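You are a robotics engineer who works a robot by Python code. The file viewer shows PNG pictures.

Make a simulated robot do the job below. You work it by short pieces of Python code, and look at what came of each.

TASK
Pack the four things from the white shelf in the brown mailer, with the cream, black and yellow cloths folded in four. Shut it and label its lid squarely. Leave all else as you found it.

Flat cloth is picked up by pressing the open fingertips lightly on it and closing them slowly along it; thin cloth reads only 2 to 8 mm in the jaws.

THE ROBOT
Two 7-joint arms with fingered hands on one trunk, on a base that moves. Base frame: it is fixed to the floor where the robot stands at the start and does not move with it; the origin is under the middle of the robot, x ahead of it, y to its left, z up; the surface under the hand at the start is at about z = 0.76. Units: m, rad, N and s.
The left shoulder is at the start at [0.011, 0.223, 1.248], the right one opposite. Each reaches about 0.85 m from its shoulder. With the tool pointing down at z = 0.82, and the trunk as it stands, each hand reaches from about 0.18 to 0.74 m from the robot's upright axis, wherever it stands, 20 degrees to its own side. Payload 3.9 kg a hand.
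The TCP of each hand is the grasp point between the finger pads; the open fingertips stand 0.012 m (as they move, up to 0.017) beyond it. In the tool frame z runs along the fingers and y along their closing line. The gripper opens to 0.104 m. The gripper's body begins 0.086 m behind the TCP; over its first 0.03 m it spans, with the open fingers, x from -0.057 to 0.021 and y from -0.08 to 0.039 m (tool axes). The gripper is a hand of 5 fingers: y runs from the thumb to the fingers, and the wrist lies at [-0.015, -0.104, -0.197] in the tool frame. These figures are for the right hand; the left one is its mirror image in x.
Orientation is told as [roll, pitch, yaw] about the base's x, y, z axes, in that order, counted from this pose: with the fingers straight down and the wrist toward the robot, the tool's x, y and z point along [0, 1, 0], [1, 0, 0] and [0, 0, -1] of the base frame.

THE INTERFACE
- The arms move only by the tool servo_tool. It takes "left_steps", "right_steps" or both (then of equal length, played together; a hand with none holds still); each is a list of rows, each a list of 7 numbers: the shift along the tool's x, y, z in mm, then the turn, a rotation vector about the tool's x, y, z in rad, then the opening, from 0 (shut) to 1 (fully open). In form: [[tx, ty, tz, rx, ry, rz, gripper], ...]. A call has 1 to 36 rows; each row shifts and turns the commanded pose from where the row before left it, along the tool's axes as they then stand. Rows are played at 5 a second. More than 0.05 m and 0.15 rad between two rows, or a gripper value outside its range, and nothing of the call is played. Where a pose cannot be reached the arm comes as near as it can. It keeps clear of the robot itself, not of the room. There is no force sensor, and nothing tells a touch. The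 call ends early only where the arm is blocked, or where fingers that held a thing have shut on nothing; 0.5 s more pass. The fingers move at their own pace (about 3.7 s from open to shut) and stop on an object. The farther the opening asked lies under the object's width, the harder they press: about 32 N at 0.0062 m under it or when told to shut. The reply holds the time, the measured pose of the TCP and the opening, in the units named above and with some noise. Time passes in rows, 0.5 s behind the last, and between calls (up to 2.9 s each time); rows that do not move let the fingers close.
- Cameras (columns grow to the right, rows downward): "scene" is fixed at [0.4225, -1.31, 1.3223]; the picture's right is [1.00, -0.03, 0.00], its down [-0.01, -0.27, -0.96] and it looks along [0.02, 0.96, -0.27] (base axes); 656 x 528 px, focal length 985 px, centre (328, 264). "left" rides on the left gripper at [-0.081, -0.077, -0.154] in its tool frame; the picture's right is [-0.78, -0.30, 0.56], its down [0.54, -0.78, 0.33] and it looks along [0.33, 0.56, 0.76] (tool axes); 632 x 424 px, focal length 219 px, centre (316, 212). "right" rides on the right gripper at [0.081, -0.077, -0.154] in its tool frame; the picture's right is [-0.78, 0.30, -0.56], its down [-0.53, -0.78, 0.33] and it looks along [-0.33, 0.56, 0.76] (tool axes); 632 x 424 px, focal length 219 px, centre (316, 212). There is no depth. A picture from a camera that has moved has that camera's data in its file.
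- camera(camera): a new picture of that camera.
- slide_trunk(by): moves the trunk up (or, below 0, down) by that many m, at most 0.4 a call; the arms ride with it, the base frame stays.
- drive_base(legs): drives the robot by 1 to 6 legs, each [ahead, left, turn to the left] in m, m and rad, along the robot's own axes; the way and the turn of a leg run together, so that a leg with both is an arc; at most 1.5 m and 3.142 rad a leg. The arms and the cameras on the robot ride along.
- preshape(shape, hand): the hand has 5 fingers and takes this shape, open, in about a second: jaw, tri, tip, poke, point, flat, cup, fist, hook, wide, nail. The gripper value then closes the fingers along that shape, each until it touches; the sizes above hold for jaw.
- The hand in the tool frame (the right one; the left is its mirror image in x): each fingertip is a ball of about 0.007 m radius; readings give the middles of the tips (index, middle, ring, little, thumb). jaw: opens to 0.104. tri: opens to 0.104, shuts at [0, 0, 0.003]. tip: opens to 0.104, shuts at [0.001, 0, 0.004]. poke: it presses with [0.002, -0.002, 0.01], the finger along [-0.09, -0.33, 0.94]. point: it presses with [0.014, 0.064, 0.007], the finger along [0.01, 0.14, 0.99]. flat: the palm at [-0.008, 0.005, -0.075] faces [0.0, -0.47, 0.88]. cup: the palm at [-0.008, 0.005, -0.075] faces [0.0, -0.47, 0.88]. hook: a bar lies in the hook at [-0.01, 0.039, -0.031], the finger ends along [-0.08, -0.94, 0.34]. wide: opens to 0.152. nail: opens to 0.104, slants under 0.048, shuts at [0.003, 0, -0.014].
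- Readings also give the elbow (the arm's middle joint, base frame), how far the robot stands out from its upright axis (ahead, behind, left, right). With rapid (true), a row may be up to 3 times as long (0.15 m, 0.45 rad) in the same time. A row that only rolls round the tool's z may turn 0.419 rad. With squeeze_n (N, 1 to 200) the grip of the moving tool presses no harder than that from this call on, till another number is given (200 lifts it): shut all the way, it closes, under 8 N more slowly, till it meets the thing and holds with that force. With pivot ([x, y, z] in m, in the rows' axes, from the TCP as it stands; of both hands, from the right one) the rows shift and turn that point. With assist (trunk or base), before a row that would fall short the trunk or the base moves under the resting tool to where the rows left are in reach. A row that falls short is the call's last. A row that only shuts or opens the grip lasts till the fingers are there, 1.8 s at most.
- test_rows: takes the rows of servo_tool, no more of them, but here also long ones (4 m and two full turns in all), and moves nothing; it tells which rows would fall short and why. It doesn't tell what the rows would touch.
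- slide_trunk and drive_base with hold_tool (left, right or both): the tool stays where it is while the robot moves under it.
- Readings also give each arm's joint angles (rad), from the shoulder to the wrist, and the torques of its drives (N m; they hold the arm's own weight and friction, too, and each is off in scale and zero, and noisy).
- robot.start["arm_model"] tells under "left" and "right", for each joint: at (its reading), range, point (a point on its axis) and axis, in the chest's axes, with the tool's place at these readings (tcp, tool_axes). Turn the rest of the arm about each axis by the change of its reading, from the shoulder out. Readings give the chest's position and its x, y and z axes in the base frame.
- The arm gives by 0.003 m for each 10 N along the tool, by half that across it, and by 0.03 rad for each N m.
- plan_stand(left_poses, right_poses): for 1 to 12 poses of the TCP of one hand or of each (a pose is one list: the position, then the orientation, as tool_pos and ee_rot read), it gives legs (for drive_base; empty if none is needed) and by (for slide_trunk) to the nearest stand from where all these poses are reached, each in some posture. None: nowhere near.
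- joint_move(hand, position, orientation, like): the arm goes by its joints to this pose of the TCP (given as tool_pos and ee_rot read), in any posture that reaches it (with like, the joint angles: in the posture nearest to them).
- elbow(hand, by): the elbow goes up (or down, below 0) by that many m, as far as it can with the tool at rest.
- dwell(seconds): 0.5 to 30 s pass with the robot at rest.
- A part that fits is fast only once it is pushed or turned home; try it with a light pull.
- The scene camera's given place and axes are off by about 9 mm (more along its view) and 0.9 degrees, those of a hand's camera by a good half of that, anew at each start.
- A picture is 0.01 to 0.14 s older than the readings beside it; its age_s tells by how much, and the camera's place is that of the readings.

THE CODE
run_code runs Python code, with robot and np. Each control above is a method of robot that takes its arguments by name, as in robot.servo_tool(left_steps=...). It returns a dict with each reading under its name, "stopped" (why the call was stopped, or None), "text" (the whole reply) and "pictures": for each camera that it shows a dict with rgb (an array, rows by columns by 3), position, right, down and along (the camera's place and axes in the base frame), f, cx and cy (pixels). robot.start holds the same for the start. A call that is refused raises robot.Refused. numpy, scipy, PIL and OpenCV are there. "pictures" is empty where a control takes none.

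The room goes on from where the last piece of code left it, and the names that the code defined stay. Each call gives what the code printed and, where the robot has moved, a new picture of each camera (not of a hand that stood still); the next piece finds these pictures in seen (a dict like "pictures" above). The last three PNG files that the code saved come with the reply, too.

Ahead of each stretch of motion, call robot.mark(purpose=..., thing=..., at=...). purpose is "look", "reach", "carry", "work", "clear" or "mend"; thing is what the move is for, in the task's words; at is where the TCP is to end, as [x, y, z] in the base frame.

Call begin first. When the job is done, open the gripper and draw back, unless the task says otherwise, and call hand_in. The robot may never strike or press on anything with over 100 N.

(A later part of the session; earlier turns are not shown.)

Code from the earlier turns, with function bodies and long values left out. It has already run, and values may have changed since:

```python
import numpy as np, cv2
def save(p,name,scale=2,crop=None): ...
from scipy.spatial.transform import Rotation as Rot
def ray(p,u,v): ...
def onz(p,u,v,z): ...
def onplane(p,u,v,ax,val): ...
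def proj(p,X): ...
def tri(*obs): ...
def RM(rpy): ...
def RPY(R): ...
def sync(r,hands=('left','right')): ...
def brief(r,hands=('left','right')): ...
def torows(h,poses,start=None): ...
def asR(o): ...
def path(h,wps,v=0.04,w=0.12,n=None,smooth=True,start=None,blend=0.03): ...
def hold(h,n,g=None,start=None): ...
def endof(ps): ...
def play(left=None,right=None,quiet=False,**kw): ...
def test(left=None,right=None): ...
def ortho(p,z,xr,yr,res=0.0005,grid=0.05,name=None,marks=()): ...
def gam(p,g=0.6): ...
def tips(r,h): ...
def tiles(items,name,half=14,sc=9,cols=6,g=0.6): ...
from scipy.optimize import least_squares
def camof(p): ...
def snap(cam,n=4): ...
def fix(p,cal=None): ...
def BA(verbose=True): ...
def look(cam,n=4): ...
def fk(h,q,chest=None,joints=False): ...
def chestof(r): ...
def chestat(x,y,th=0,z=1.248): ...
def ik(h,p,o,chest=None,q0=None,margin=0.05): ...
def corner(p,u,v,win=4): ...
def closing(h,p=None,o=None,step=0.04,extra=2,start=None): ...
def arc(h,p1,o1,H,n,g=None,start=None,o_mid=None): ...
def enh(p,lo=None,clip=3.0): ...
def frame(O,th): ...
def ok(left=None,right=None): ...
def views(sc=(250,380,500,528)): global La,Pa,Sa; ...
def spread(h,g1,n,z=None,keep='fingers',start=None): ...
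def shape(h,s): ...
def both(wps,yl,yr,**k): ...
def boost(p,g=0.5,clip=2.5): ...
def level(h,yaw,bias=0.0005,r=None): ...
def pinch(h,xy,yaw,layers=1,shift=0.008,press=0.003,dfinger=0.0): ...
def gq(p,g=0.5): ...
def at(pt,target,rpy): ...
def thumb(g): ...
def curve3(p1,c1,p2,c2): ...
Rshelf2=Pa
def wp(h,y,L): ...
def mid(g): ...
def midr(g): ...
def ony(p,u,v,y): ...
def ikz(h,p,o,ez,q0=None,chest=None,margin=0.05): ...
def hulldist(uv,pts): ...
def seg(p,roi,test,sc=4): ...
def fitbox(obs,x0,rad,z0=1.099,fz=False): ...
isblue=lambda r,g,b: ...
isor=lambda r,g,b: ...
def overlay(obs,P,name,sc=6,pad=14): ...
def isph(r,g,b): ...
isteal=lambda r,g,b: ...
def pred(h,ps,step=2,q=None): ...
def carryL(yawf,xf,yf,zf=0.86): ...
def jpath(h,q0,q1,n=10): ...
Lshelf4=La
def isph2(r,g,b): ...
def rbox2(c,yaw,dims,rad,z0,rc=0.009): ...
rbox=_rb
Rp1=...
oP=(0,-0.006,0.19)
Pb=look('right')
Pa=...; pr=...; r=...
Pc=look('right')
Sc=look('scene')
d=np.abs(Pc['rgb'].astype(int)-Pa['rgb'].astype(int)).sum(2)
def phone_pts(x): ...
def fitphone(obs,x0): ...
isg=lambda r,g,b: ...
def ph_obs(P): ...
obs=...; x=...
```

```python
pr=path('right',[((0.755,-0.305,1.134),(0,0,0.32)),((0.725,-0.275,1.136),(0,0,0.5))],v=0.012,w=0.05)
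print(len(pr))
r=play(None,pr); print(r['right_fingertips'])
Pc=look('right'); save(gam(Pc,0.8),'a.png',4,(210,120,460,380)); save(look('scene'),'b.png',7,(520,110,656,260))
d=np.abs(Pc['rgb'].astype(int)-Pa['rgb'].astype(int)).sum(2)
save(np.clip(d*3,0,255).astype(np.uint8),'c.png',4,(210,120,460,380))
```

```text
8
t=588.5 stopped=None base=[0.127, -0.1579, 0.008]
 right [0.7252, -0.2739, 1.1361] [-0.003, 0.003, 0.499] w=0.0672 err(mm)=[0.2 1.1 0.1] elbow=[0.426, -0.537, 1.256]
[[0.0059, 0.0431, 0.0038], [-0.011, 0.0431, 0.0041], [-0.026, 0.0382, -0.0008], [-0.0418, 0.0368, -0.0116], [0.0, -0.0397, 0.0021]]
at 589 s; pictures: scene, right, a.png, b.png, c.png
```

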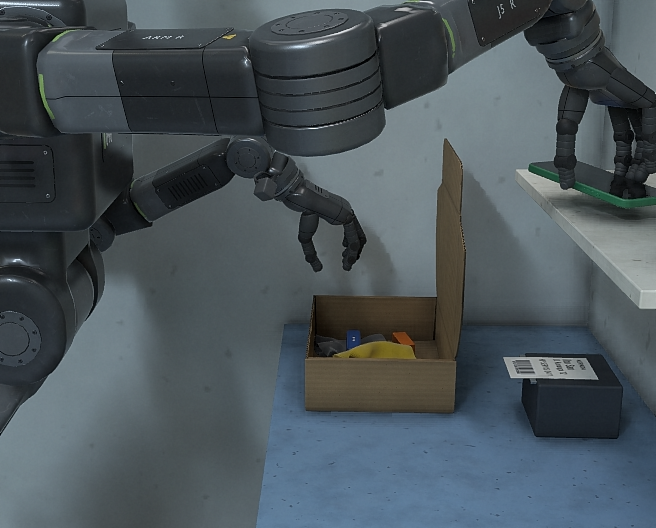

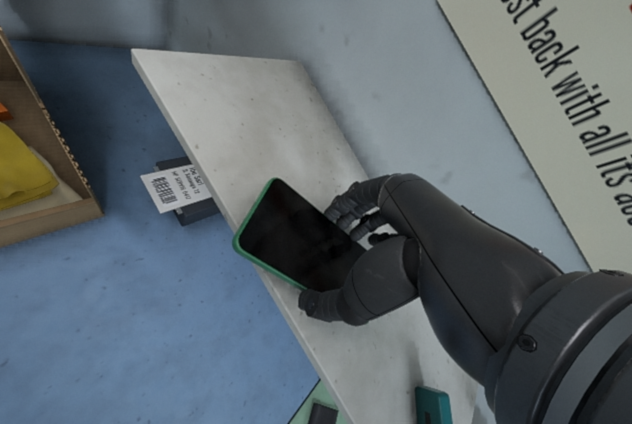

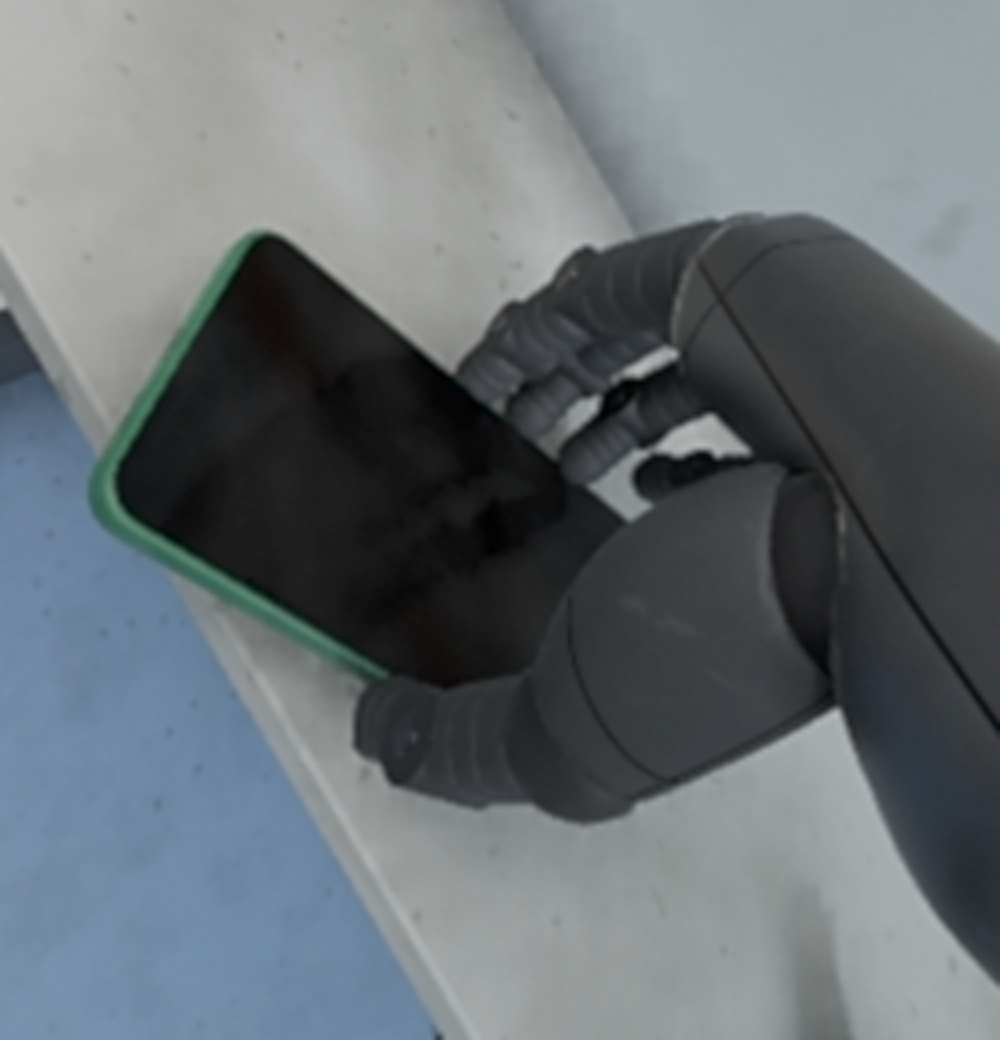

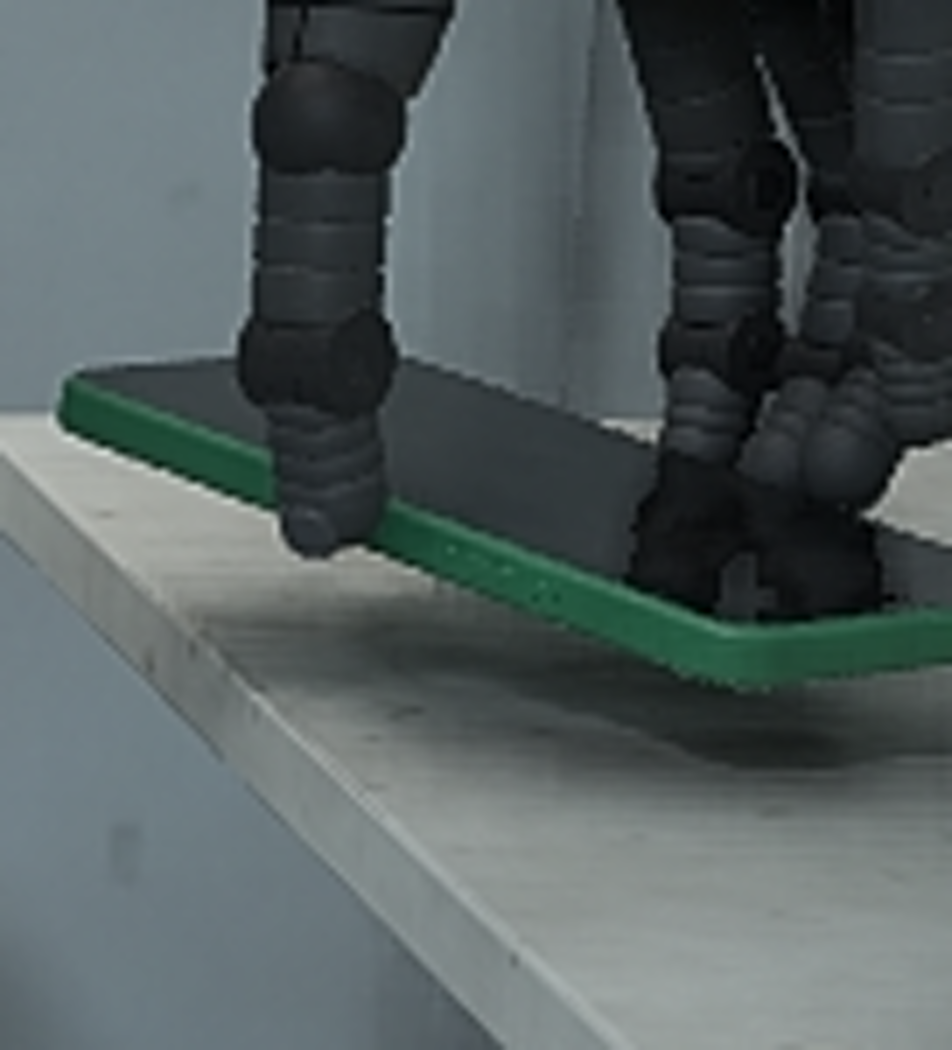

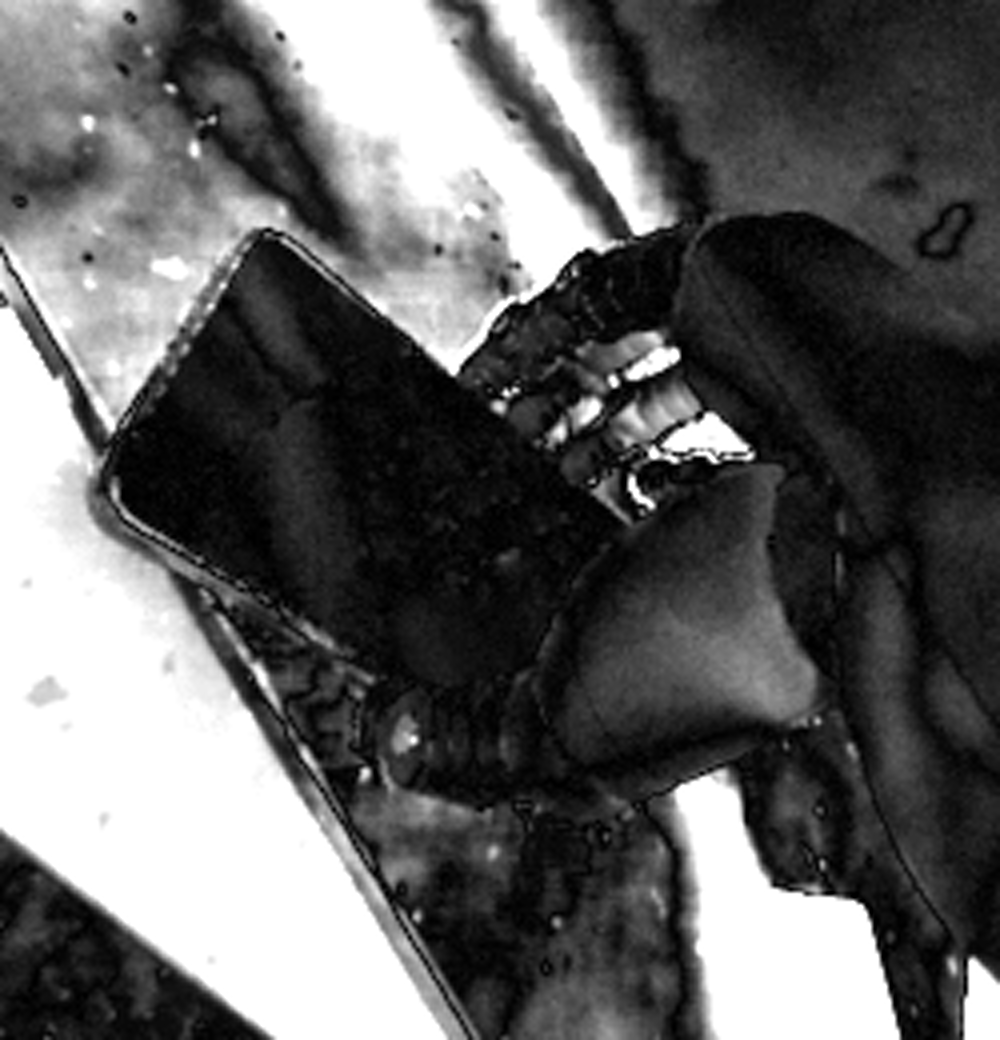

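```python
oF=(-0.06,0,1.526)
pr=path('right',[((0.59,-0.24,1.132),(0,0,0.95)),((0.52,-0.17,1.04),(-0.03,0,1.33)),((0.505,-0.05,0.925),oF),((0.523,0.038,0.88),),((0.53,0.048,0.845),),((0.53,0.048,0.812),)],v=0.026,w=0.09,blend=0.02)
print(len(pr)); pred('right',pr,3)
if ok(None,pr):
    r=play(None,pr); print(r['right_fingertips'])
    views((280,230,520,440))
```

```text
26
2 [ 0.67  -0.261  1.134] 0.0 0.0 el [ 0.412 -0.563  1.249] wr [ 0.599 -0.338  1.331] [ 1.58  0.66 -1.29  1.59  1.41 -1.22  0.27]
5 [ 0.599 -0.241  1.131] 0.0 0.0 el [ 0.398 -0.583  1.242] wr [ 0.548 -0.333  1.328] [ 1.54  0.73 -1.26  1.82  1.51 -1.22  0.18]
8 [ 0.555 -0.205  1.086] 0.0 0.0 el [ 0.402 -0.576  1.219] wr [ 0.523 -0.305  1.283] [ 1.46  0.7  -1.3   1.93  1.49 -1.14  0.08]
11 [ 0.521 -0.165  1.036] 0.0 0.0 el [ 0.413 -0.554  1.191] wr [ 0.505 -0.268  1.233] [ 1.37  0.62 -1.36  1.97  1.43 -1.07 -0.02]
14 [ 0.513 -0.112  0.984] 0.0 0.0 el [ 0.43  -0.509  1.163] wr [ 0.504 -0.216  1.181] [ 1.3   0.47 -1.44  1.88  1.32 -1.   -0.05]
17 [ 0.506 -0.058  0.933] 0.0 0.0 el [ 0.439 -0.458  1.135] wr [ 0.504 -0.162  1.131] [ 1.22  0.31 -1.51  1.73  1.25 -0.93 -0.12]
20 [0.516 0.006 0.897] 0.0 0.0 el [ 0.441 -0.392  1.117] wr [ 0.515 -0.098  1.094] [ 1.18  0.1  -1.54  1.48  1.22 -0.88 -0.18]
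23 [0.529 0.047 0.844] 0.0 0.0 el [ 0.428 -0.339  1.094] wr [ 0.528 -0.057  1.042] [ 1.1  -0.06 -1.57  1.19  1.24 -0.79 -0.32]
25 [0.53  0.048 0.812] 0.0 0.0 el [ 0.419 -0.33   1.079] wr [ 0.528 -0.056  1.01 ] [ 1.05 -0.09 -1.58  1.1   1.25 -0.74 -0.39]
t=594.5 stopped=None base=[0.127, -0.1579, 0.008]
 right [0.53, 0.0489, 0.8116] [-0.061, 0.002, 1.525] w=0.0672 err(mm)=[ 0.   0.9 -0.4] elbow=[0.415, -0.33, 1.078]
[[0.0059, 0.0431, 0.0038], [-0.011, 0.0431, 0.0041], [-0.026, 0.0382, -0.0008], [-0.0416, 0.0386, -0.0106], [0.0, -0.0397, 0.0021]]
at 595 s; pictures: scene, right, a.png, b.png, c.png
```

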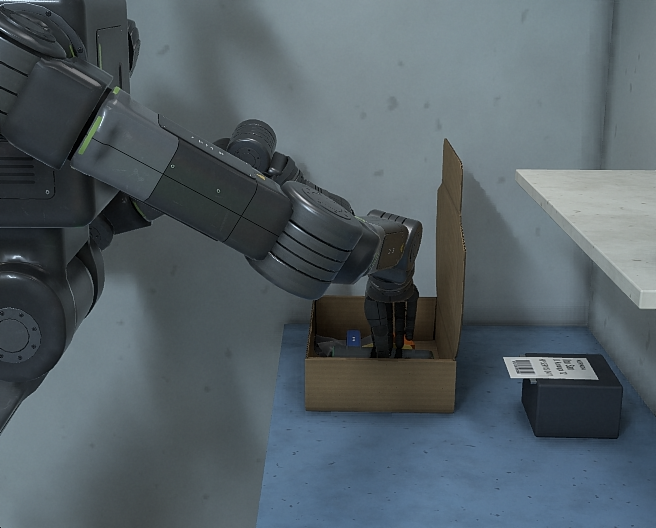

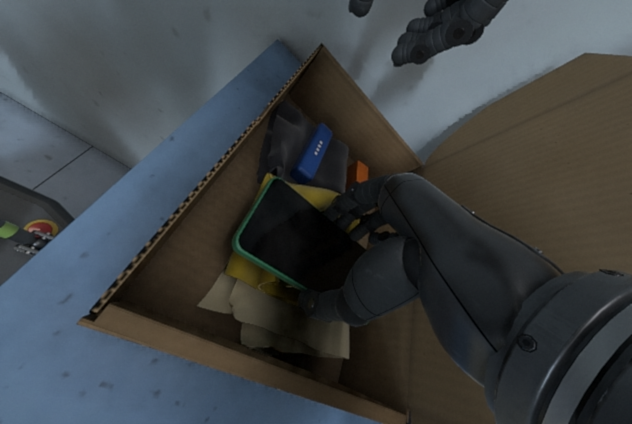

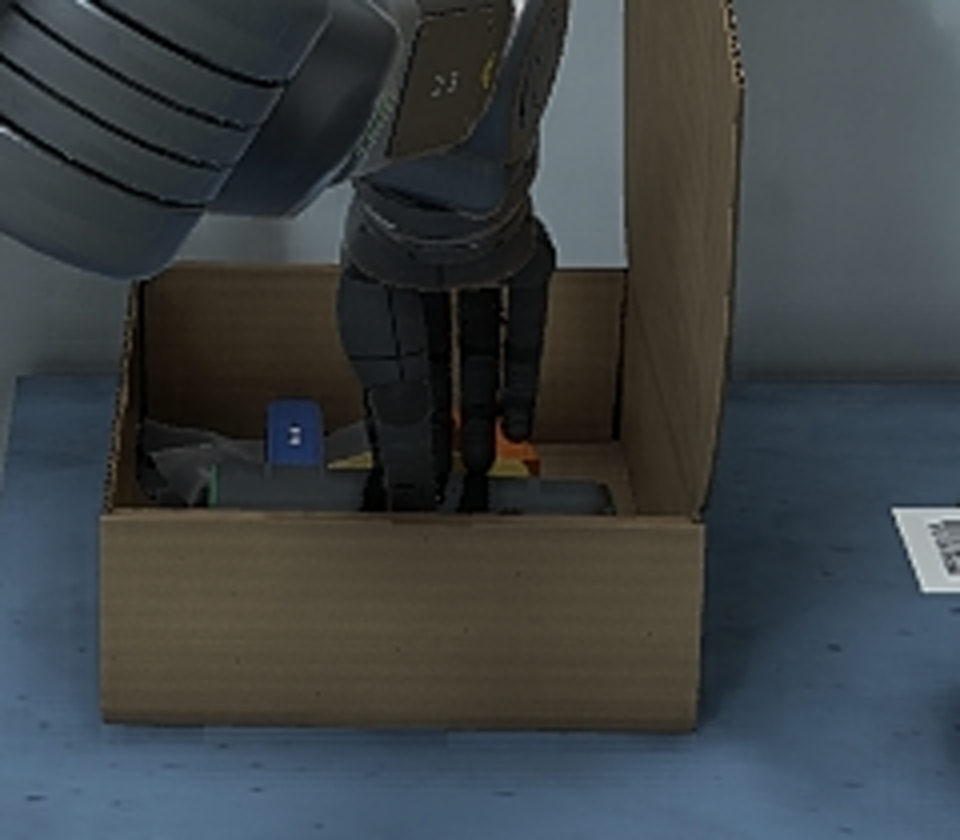

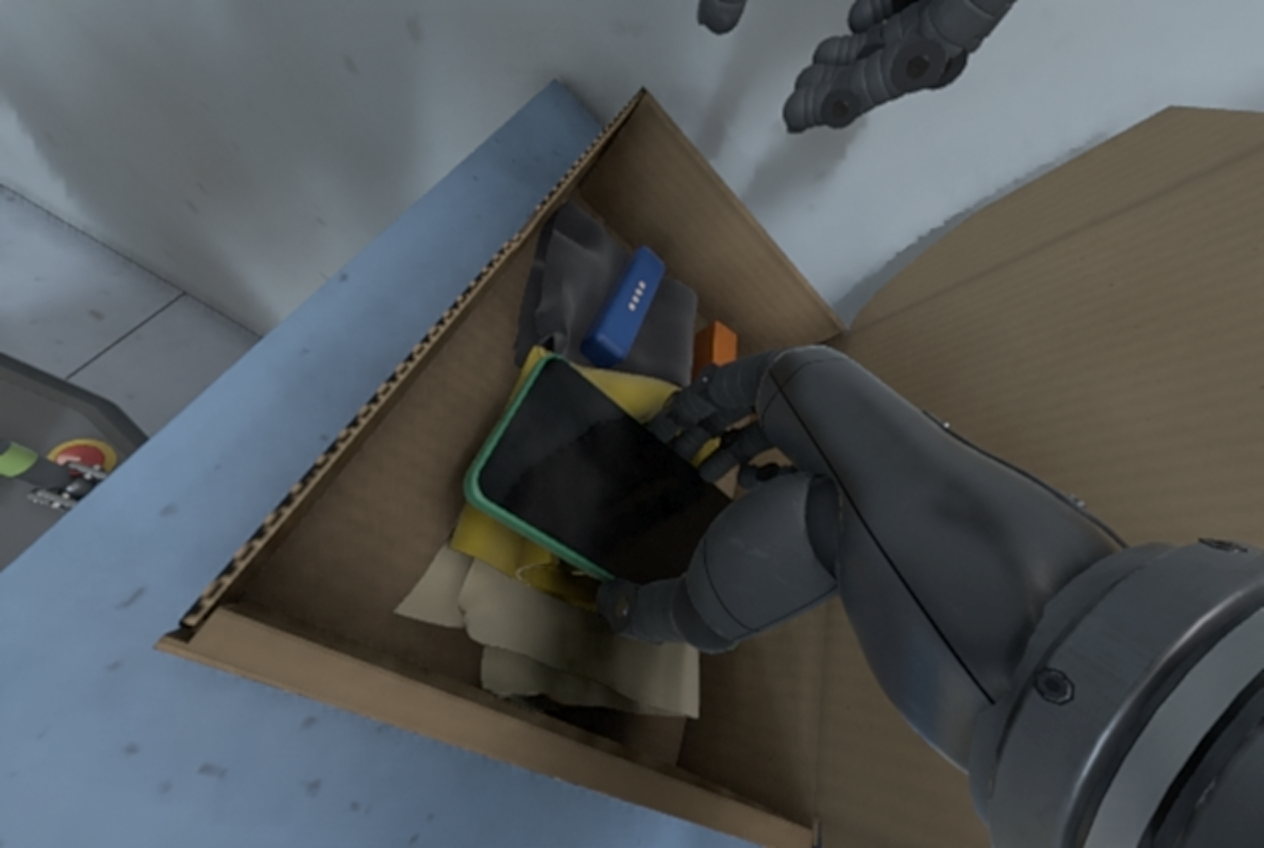

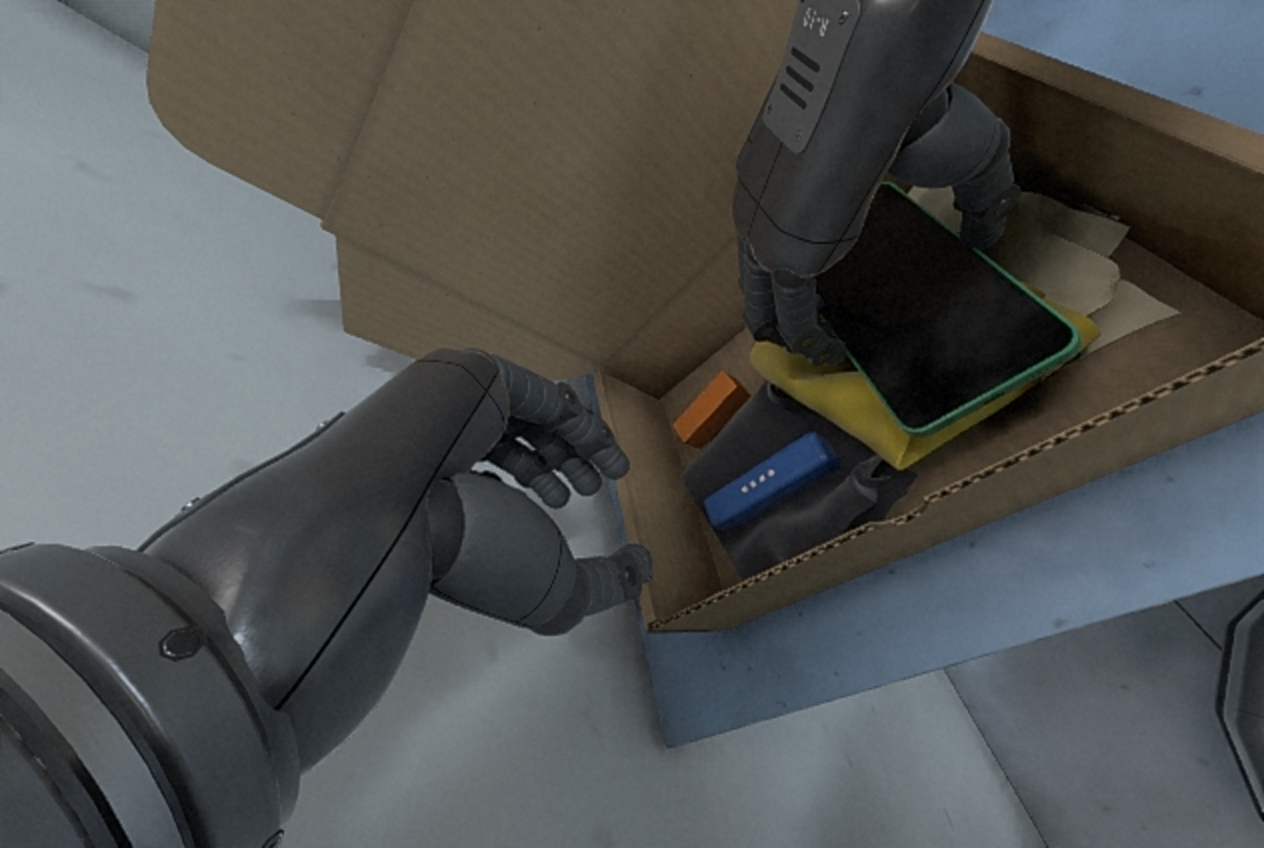

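```python
pr=path('right',[((0.53,0.048,0.794),)],n=4,blend=0)
r=play(None,pr); print(r['right_fingertips'])
Rp2=Pb
obsT=[(Rp1,seg(Rp1,(374,328,434,408),isteal)),(Rp2,seg(Rp2,(396,338,464,424),isteal)),(Lshelf4,seg(Lshelf4,(305,0,345,45),isteal)),(Rshelf2,seg(Rshelf2,(436,135,480,180),isteal))]
xT,e=fitbox(obsT[:2],[0.749,-0.485,0.8,0.045,0.018,0.03],0.003,z0=1.10); print(np.round(xT,4),e)
xT,e=fitbox(obsT,[0.749,-0.485,0.8,0.045,0.018,0.03],0.003,z0=1.10); print(np.round(xT,4),e)
overlay(obsT,rbox(xT[:2],xT[2],xT[3:6],0.003,1.10),'a.png')
La=look('left'); save(gam(La,0.7),'b.png',3,(300,40,632,340))
```

```text
t=595.9 stopped=None base=[0.127, -0.1579, 0.008]
 right [0.5303, 0.0487, 0.7938] [-0.061, 0.002, 1.525] w=0.0653 err(mm)=[ 0.3  0.7 -0.2] elbow=[0.409, -0.325, 1.07]
[[0.0059, 0.0431, 0.0038], [-0.011, 0.0431, 0.0041], [-0.026, 0.0382, -0.0008], [-0.0423, 0.0348, -0.0101], [0.0, -0.0397, 0.0021]]
[ 0.7488 -0.4879  0.738   0.0456  0.0179  0.0289] 0.5299336837979436
[ 0.7493 -0.4875  0.7379  0.0462  0.0179  0.0289] 1.003563704275627
at 596 s; pictures: scene, right, a.png, b.png
```

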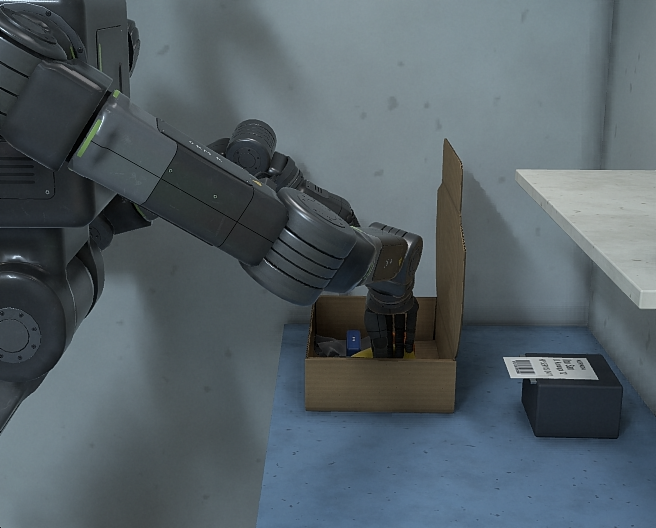

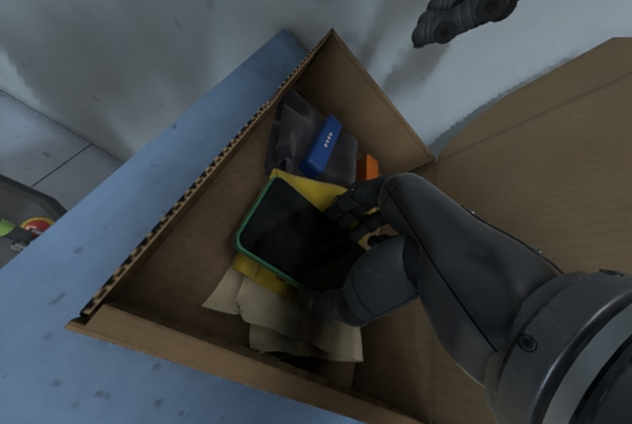

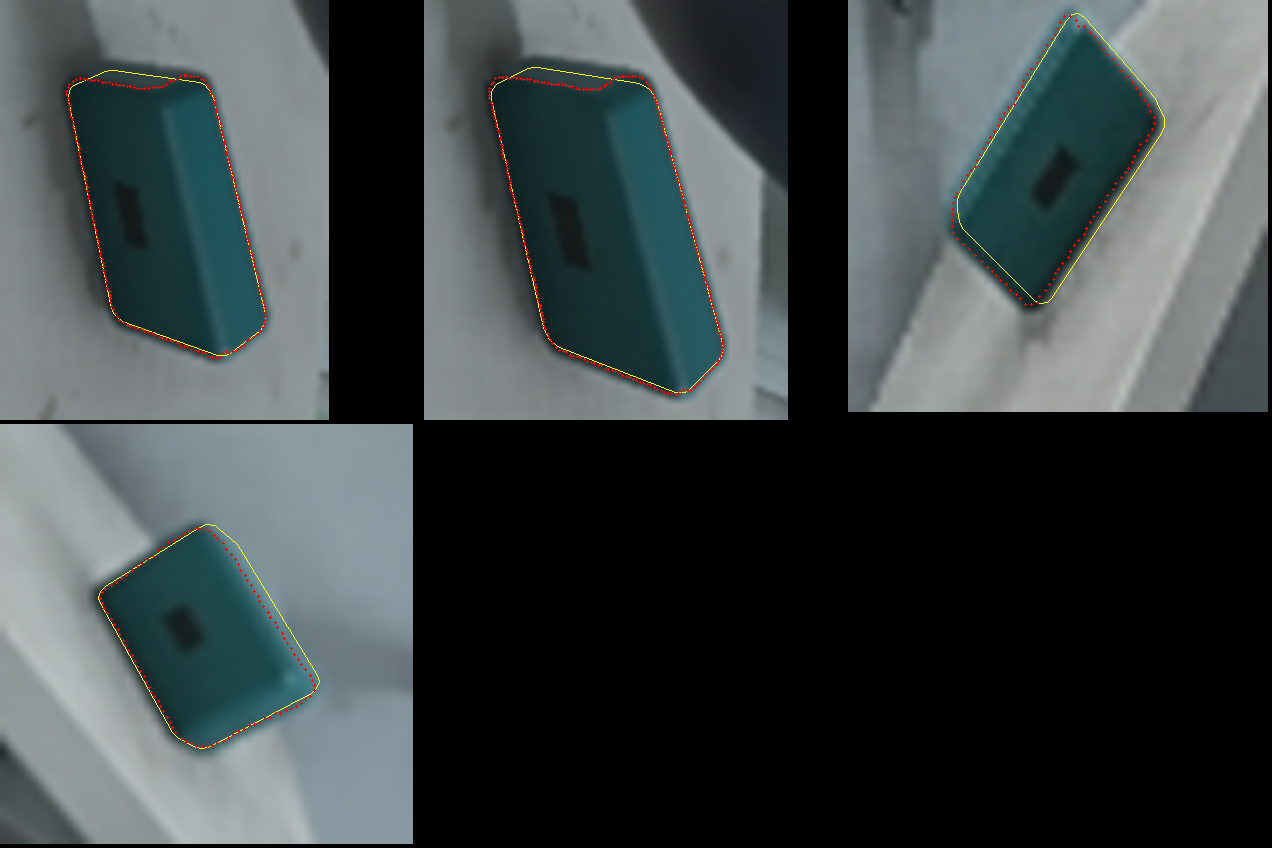

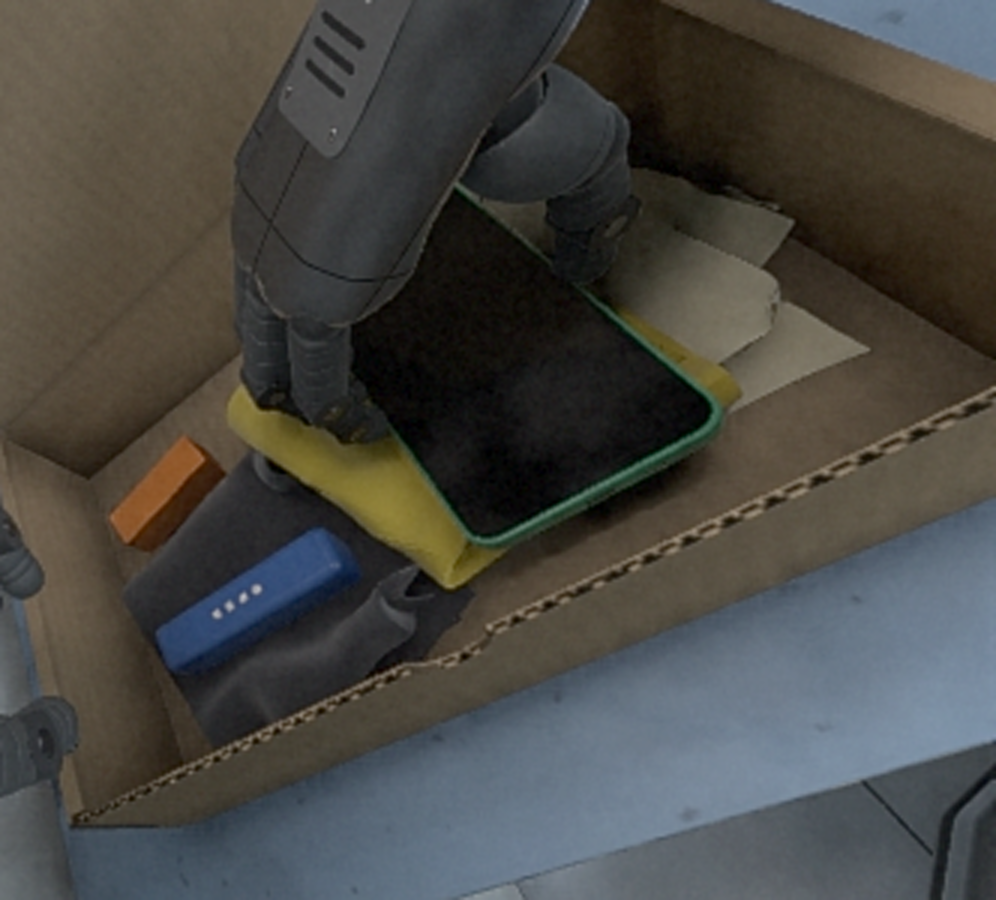

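```python
oT=(0,0,-0.833)
pr=hold('right',2,0.77)
pr+=path('right',[((0.528,0.046,0.86),None,0.77),((0.515,-0.02,0.92),(0,0,1.45),0.7),((0.505,-0.14,0.99),(0,-0.1,1.0),0.55),((0.54,-0.30,1.10),(0,-0.2,0.3),0.4),((0.63,-0.42,1.17),(0,-0.15,-0.35),0.36),((0.745,-0.485,1.165),oT,0.34)],start=endof(pr))
print(len(pr)); pred('right',pr,2); print(ok(None,pr))
```

```text
27
1 [0.53  0.048 0.794] 0.0 0.0 el [ 0.409 -0.324  1.07 ] wr [ 0.528 -0.056  0.992] [ 0.99 -0.1  -1.56  1.04  1.25 -0.72 -0.46]
3 [0.528 0.045 0.844] 0.0 0.0 el [ 0.424 -0.341  1.091] wr [ 0.527 -0.059  1.042] [ 1.07 -0.05 -1.54  1.2   1.22 -0.8  -0.33]
5 [ 0.519 -0.001  0.903] 0.0 0.0 el [ 0.437 -0.397  1.114] wr [ 0.52  -0.106  1.1  ] [ 1.15  0.12 -1.49  1.48  1.22 -0.91 -0.15]
7 [ 0.512 -0.061  0.944] 0.0 0.0 el [ 0.429 -0.467  1.123] wr [ 0.495 -0.172  1.138] [ 1.16  0.34 -1.43  1.79  1.09 -0.97  0.14]
9 [ 0.507 -0.123  0.98 ] 0.0 0.0 el [ 0.403 -0.531  1.128] wr [ 0.461 -0.235  1.167] [ 1.13  0.55 -1.35  2.05  0.94 -1.05  0.43]
11 [ 0.513 -0.179  1.017] 0.0 0.0 el [ 0.379 -0.574  1.142] wr [ 0.438 -0.282  1.199] [ 1.14  0.7  -1.26  2.22  0.86 -1.15  0.66]
13 [ 0.525 -0.232  1.054] 0.0 0.0 el [ 0.358 -0.607  1.161] wr [ 0.422 -0.319  1.232] [ 1.16  0.83 -1.17  2.32  0.83 -1.26  0.84]
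15 [ 0.537 -0.286  1.09 ] 0.0 0.0 el [ 0.337 -0.631  1.182] wr [ 0.412 -0.349  1.264] [ 1.21  0.94 -1.09  2.37  0.85 -1.38  0.99]
17 [ 0.564 -0.332  1.119] 0.0 0.0 el [ 0.334 -0.637  1.198] wr [ 0.428 -0.365  1.293] [ 1.28  0.97 -1.05  2.3   0.87 -1.51  1.08]
19 [ 0.597 -0.376  1.144] 0.0 0.0 el [ 0.342 -0.633  1.212] wr [ 0.46  -0.376  1.321] [ 1.35  0.95 -1.03  2.17  0.88 -1.65  1.14]
21 [ 0.632 -0.418  1.167] 0.0 0.0 el [ 0.356 -0.623  1.224] wr [ 0.502 -0.387  1.346] [ 1.42  0.9  -1.04  1.99  0.85 -1.76  1.18]
23 [ 0.683 -0.45   1.168] 0.0 0.0 el [ 0.382 -0.598  1.231] wr [ 0.574 -0.399  1.356] [ 1.47  0.79 -1.07  1.69  0.8  -1.8   1.2 ]
25 [ 0.733 -0.478  1.166] 0.0 0.0 el [ 0.41  -0.563  1.243] wr [ 0.646 -0.414  1.361] [ 1.52  0.66 -1.1   1.33  0.75 -1.8   1.2 ]
26 [ 0.745 -0.485  1.165] 0.0 0.0 el [ 0.417 -0.552  1.247] wr [ 0.664 -0.418  1.362] [ 1.54  0.62 -1.11  1.22  0.73 -1.79  1.19]
True
at 596 s; pictures: scene
```

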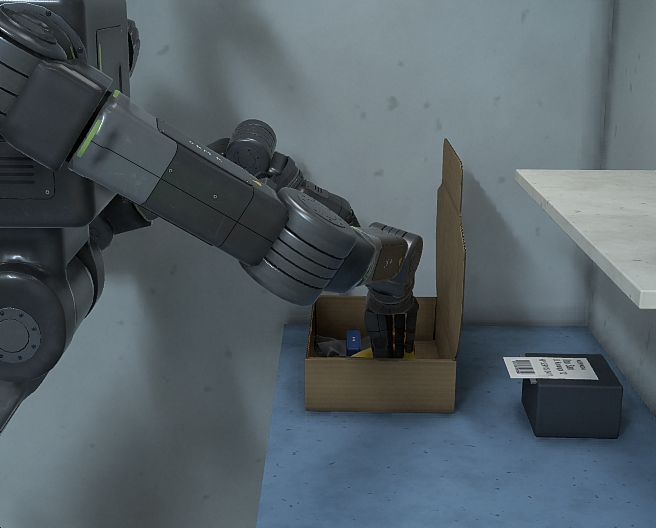

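```python
robot.mark(purpose='clear',thing='green phone',at=[0.528,0.045,0.86])
r=play(None,pr[:4]); print(r['right_fingertips'])
Lx=look('left'); save(gam(Lx,0.7),'d.png',3,(300,40,632,340))
if r['right_gripper_width']>0.074:
    robot.mark(purpose='reach',thing='teal block on the shelf',at=[0.749,-0.4875,1.122])
    r=play(None,pr[4:]); print(r['right_fingertips'])
    Pa=look('right'); Rt1=Pa; La=look('left'); Lm5=La
    mk=[t[:2] for t in tips(r,'right')]
    ortho(gq(Pa,0.8),1.129,(0.68,0.82),(-0.57,-0.40),0.0002,0.02,'a.png',mk)
    ortho(gq(La,0.6),0.785,(0.40,0.66),(-0.07,0.27),0.0003,0.05,'b.png')
```

```text
t=597.6 stopped=None base=[0.127, -0.1579, 0.008]
 right [0.5281, 0.0445, 0.844] [-0.063, 0.002, 1.524] w=0.0811 err(mm)=[-0.1 -0.1 -0.4] elbow=[0.426, -0.343, 1.094]
[[0.0065, 0.0469, 0.0043], [-0.0112, 0.0481, 0.0041], [-0.0267, 0.0481, 0.0013], [-0.0422, 0.0446, -0.0134], [0.0005, -0.0481, 0.0024]]
t=603.0 stopped=None base=[0.127, -0.1579, 0.008]
 right [0.7454, -0.4856, 1.1661] [-0.004, -0.002, -0.834] w=0.0353 err(mm)=[ 0.4 -0.6  1.1] elbow=[0.417, -0.554, 1.253]
[[0.0065, 0.0241, 0.0041], [-0.0114, 0.0253, 0.0042], [-0.0275, 0.0248, 0.0013], [-0.0424, 0.0282, -0.0119], [0.0, -0.0263, 0.0028]]
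at 603 s; pictures: scene, right, d.png, a.png, b.png
```

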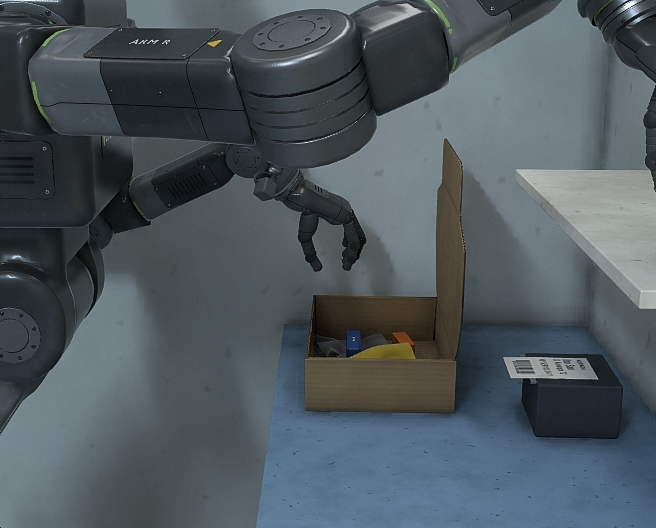

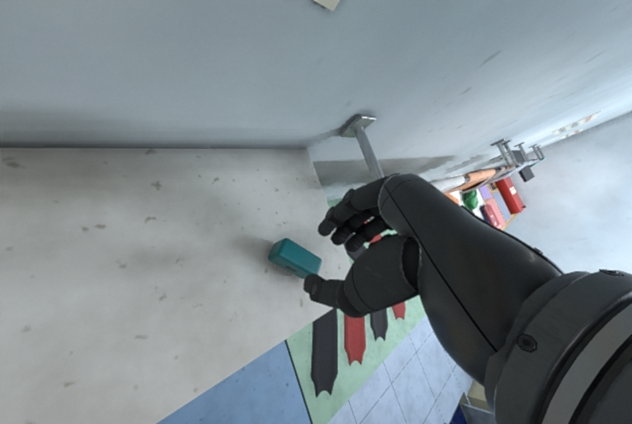

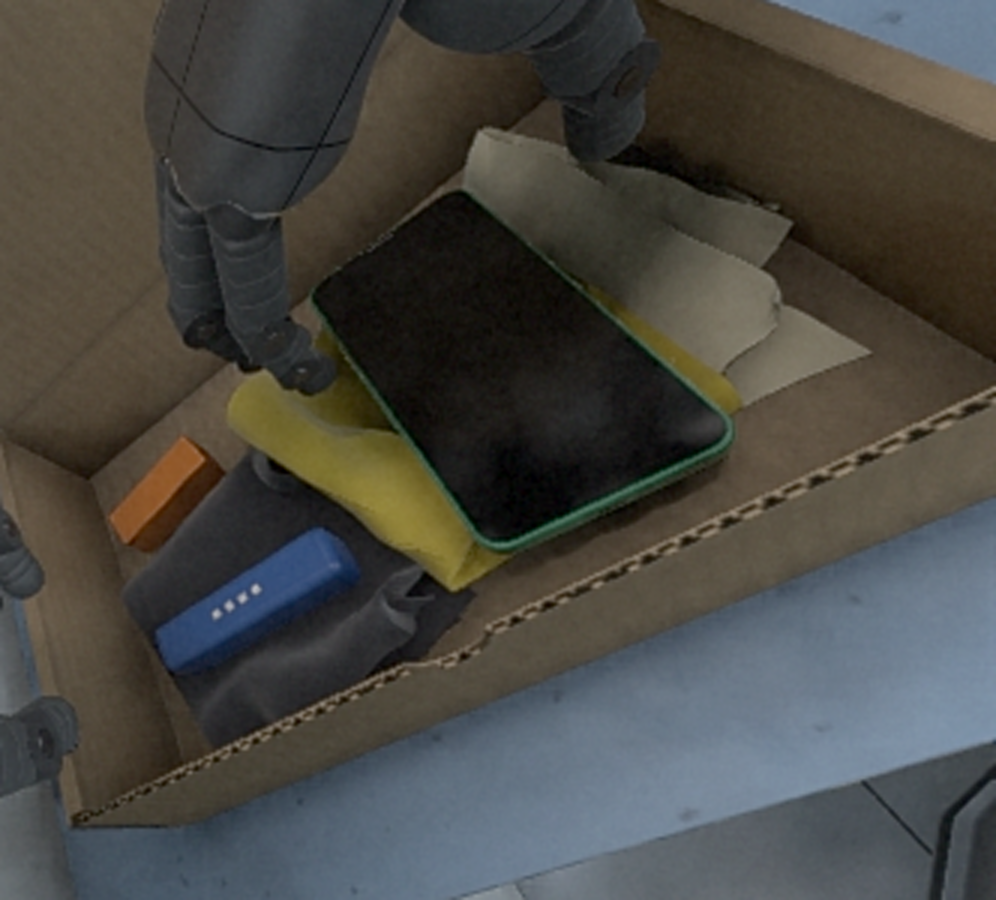

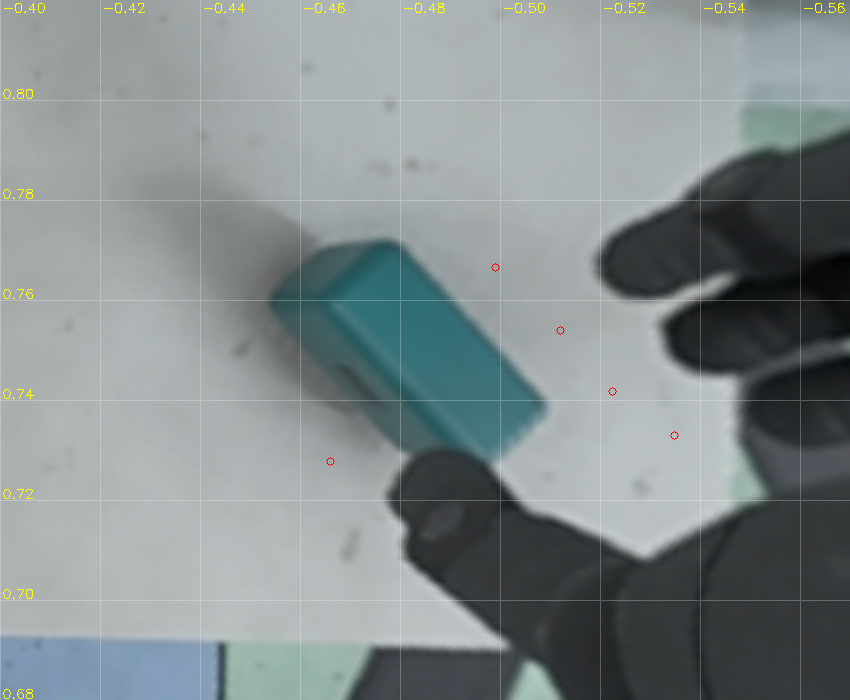

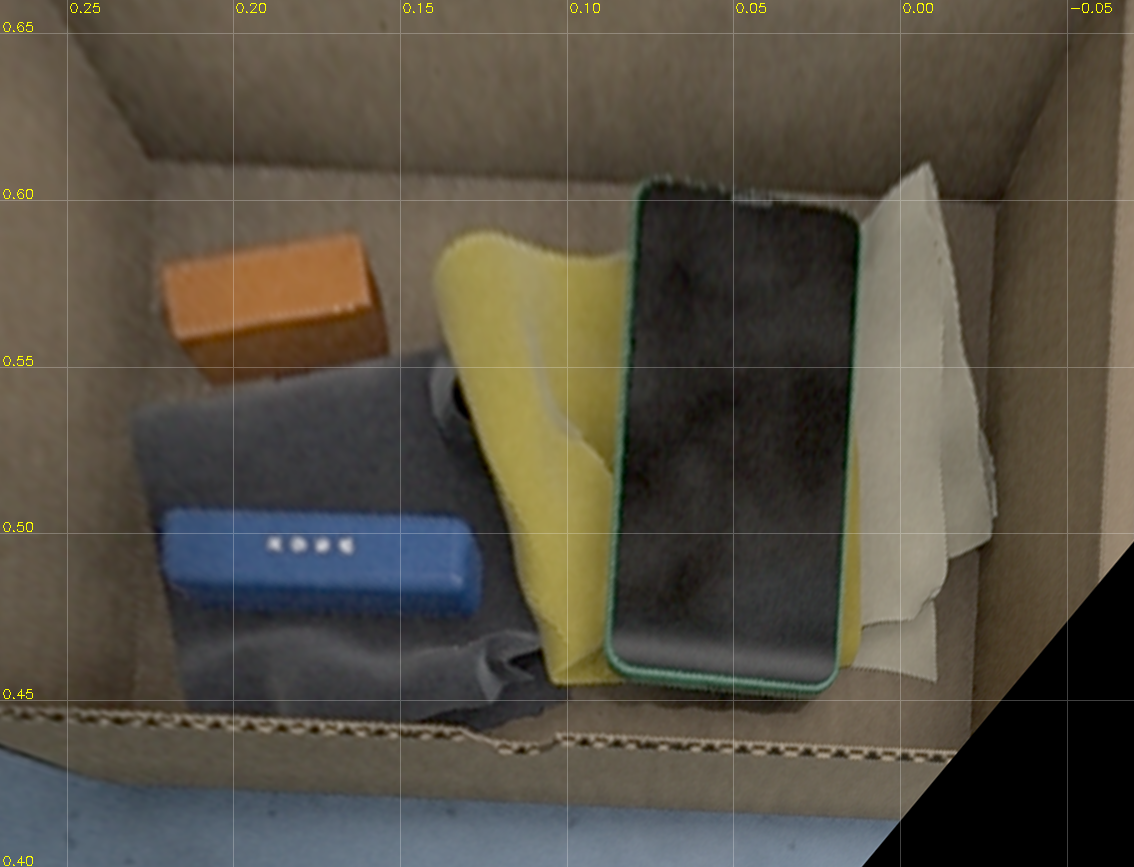

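```python
oT=(0,0,-0.815)
pr=path('right',[((0.7505,-0.4855,1.142),oT,0.33),((0.7508,-0.4856,1.1225),None,0.33)],v=0.015,blend=0.005)
pr+=hold('right',5,0.0,start=endof(pr))
r=play(None,pr,squeeze_n=8); print(r['right_fingertips'])
Pa=look('right'); save(gam(Pa,0.8),'a.png',4,(210,120,460,380))
oF=(0,-0.08,1.5)
pr=path('right',[((0.748,-0.484,1.155),),((0.63,-0.42,1.16),(0,-0.15,-0.35)),((0.54,-0.30,1.10),(0,-0.2,0.3)),((0.51,-0.14,0.99),(0,-0.1,1.0)),((0.53,0.0,0.91),(0,-0.08,1.42)),((0.552,0.092,0.86),oF),((0.554,0.098,0.825),),((0.554,0.098,0.806),)],v=0.036,blend=0.02)
print(len(pr)); pred('right',pr,4); print(ok(None,pr))
```

```text
t=606.9 stopped=None base=[0.127, -0.1579, 0.008]
 right [0.7503, -0.4848, 1.1232] [-0.003, 0.0, -0.812] w=0.0185 err(mm)=[-0.5  0.8  0.7] elbow=[0.414, -0.558, 1.23]
[[0.0064, 0.0165, 0.004], [-0.0109, 0.0153, 0.0039], [-0.0269, 0.0149, 0.0001], [-0.0431, 0.0123, -0.0125], [0.001, -0.0174, 0.0026]]
27
3 [ 0.68  -0.447  1.158] 0.0 0.0 el [ 0.378 -0.605  1.229] wr [ 0.568 -0.398  1.345] [ 1.46  0.81 -1.1   1.73  0.81 -1.77  1.22]
7 [ 0.593 -0.371  1.135] 0.0 0.0 el [ 0.341 -0.637  1.212] wr [ 0.456 -0.375  1.312] [ 1.35  0.96 -1.07  2.2   0.87 -1.61  1.16]
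11 [ 0.536 -0.279  1.086] 0.0 0.0 el [ 0.342 -0.631  1.185] wr [ 0.413 -0.345  1.26 ] [ 1.24  0.93 -1.14  2.36  0.84 -1.36  0.99]
15 [ 0.516 -0.172  1.012] 0.0 0.0 el [ 0.386 -0.571  1.146] wr [ 0.444 -0.277  1.195] [ 1.16  0.68 -1.3   2.19  0.87 -1.12  0.64]
19 [ 0.522 -0.054  0.941] 0.0 0.0 el [ 0.428 -0.468  1.119] wr [ 0.499 -0.173  1.128] [ 1.15  0.34 -1.44  1.76  1.05 -0.9   0.17]
23 [0.546 0.069 0.873] 0.0 0.0 el [ 0.425 -0.326  1.097] wr [ 0.55  -0.052  1.061] [ 1.09 -0.1  -1.46  1.09  1.33 -0.79 -0.4 ]
26 [0.554 0.098 0.806] 0.0 0.0 el [ 0.393 -0.261  1.078] wr [ 0.561 -0.022  0.994] [ 0.98 -0.31 -1.42  0.66  1.44 -0.72 -0.76]
True
at 607 s; pictures: scene, right, a.png
```

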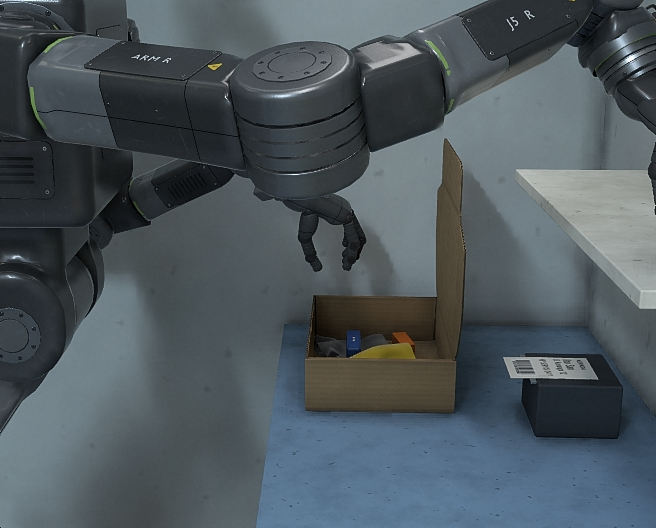

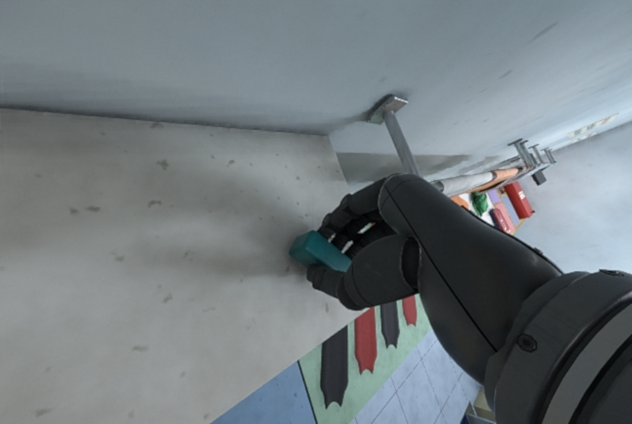

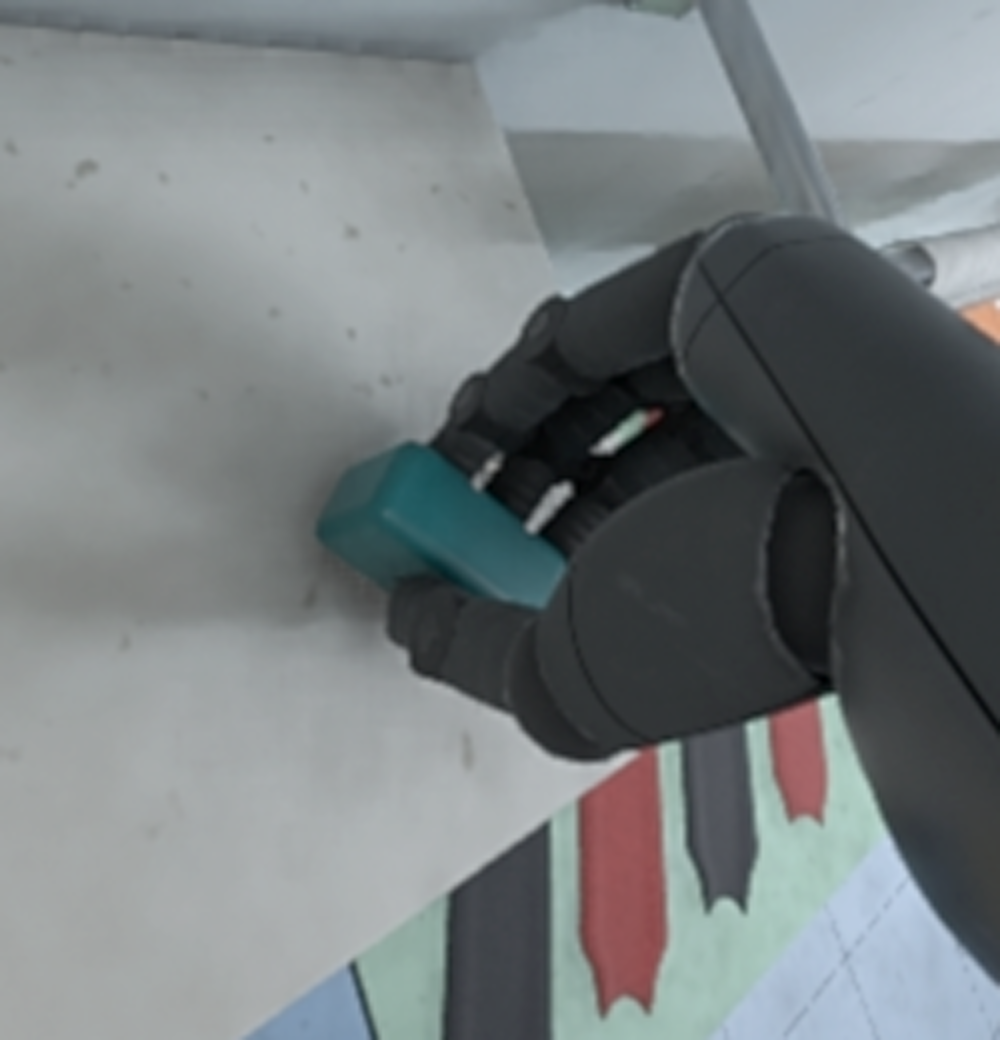

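```python
oF=(-0.06,-0.08,1.52)
pr=path('right',[((0.748,-0.484,1.155),),((0.63,-0.42,1.16),(0,-0.15,-0.35)),((0.54,-0.30,1.10),(0,-0.2,0.3)),((0.51,-0.14,0.99),(0,-0.1,1.0)),((0.53,0.0,0.91),(-0.04,-0.08,1.42)),((0.552,0.09,0.855),oF)],v=0.036,blend=0.02)
pr=pr[:-1]+path('right',[((0.554,0.096,0.83),oF),((0.554,0.097,0.806),)],n=5,start=endof(pr[:-1]),blend=0.005)
if ok(None,pr):
    robot.mark(purpose='carry',thing='teal block',at=[0.554,0.097,0.806])
    r=play(None,pr); print(r['right_fingertips'])
    views((280,230,520,440))
```

```text
t=614.0 stopped=None base=[0.127, -0.1579, 0.008]
 right [0.5539, 0.0971, 0.8058] [-0.063, -0.082, 1.517] w=0.0181 err(mm)=[-0.1  0.1 -0.2] elbow=[0.398, -0.275, 1.076]
[[0.0064, 0.0165, 0.004], [-0.0109, 0.0153, 0.0039], [-0.0269, 0.0149, 0.0001], [-0.0431, 0.0123, -0.0125], [0.0003, -0.0167, 0.004]]
at 614 s; pictures: scene, right, a.png, b.png, c.png
```

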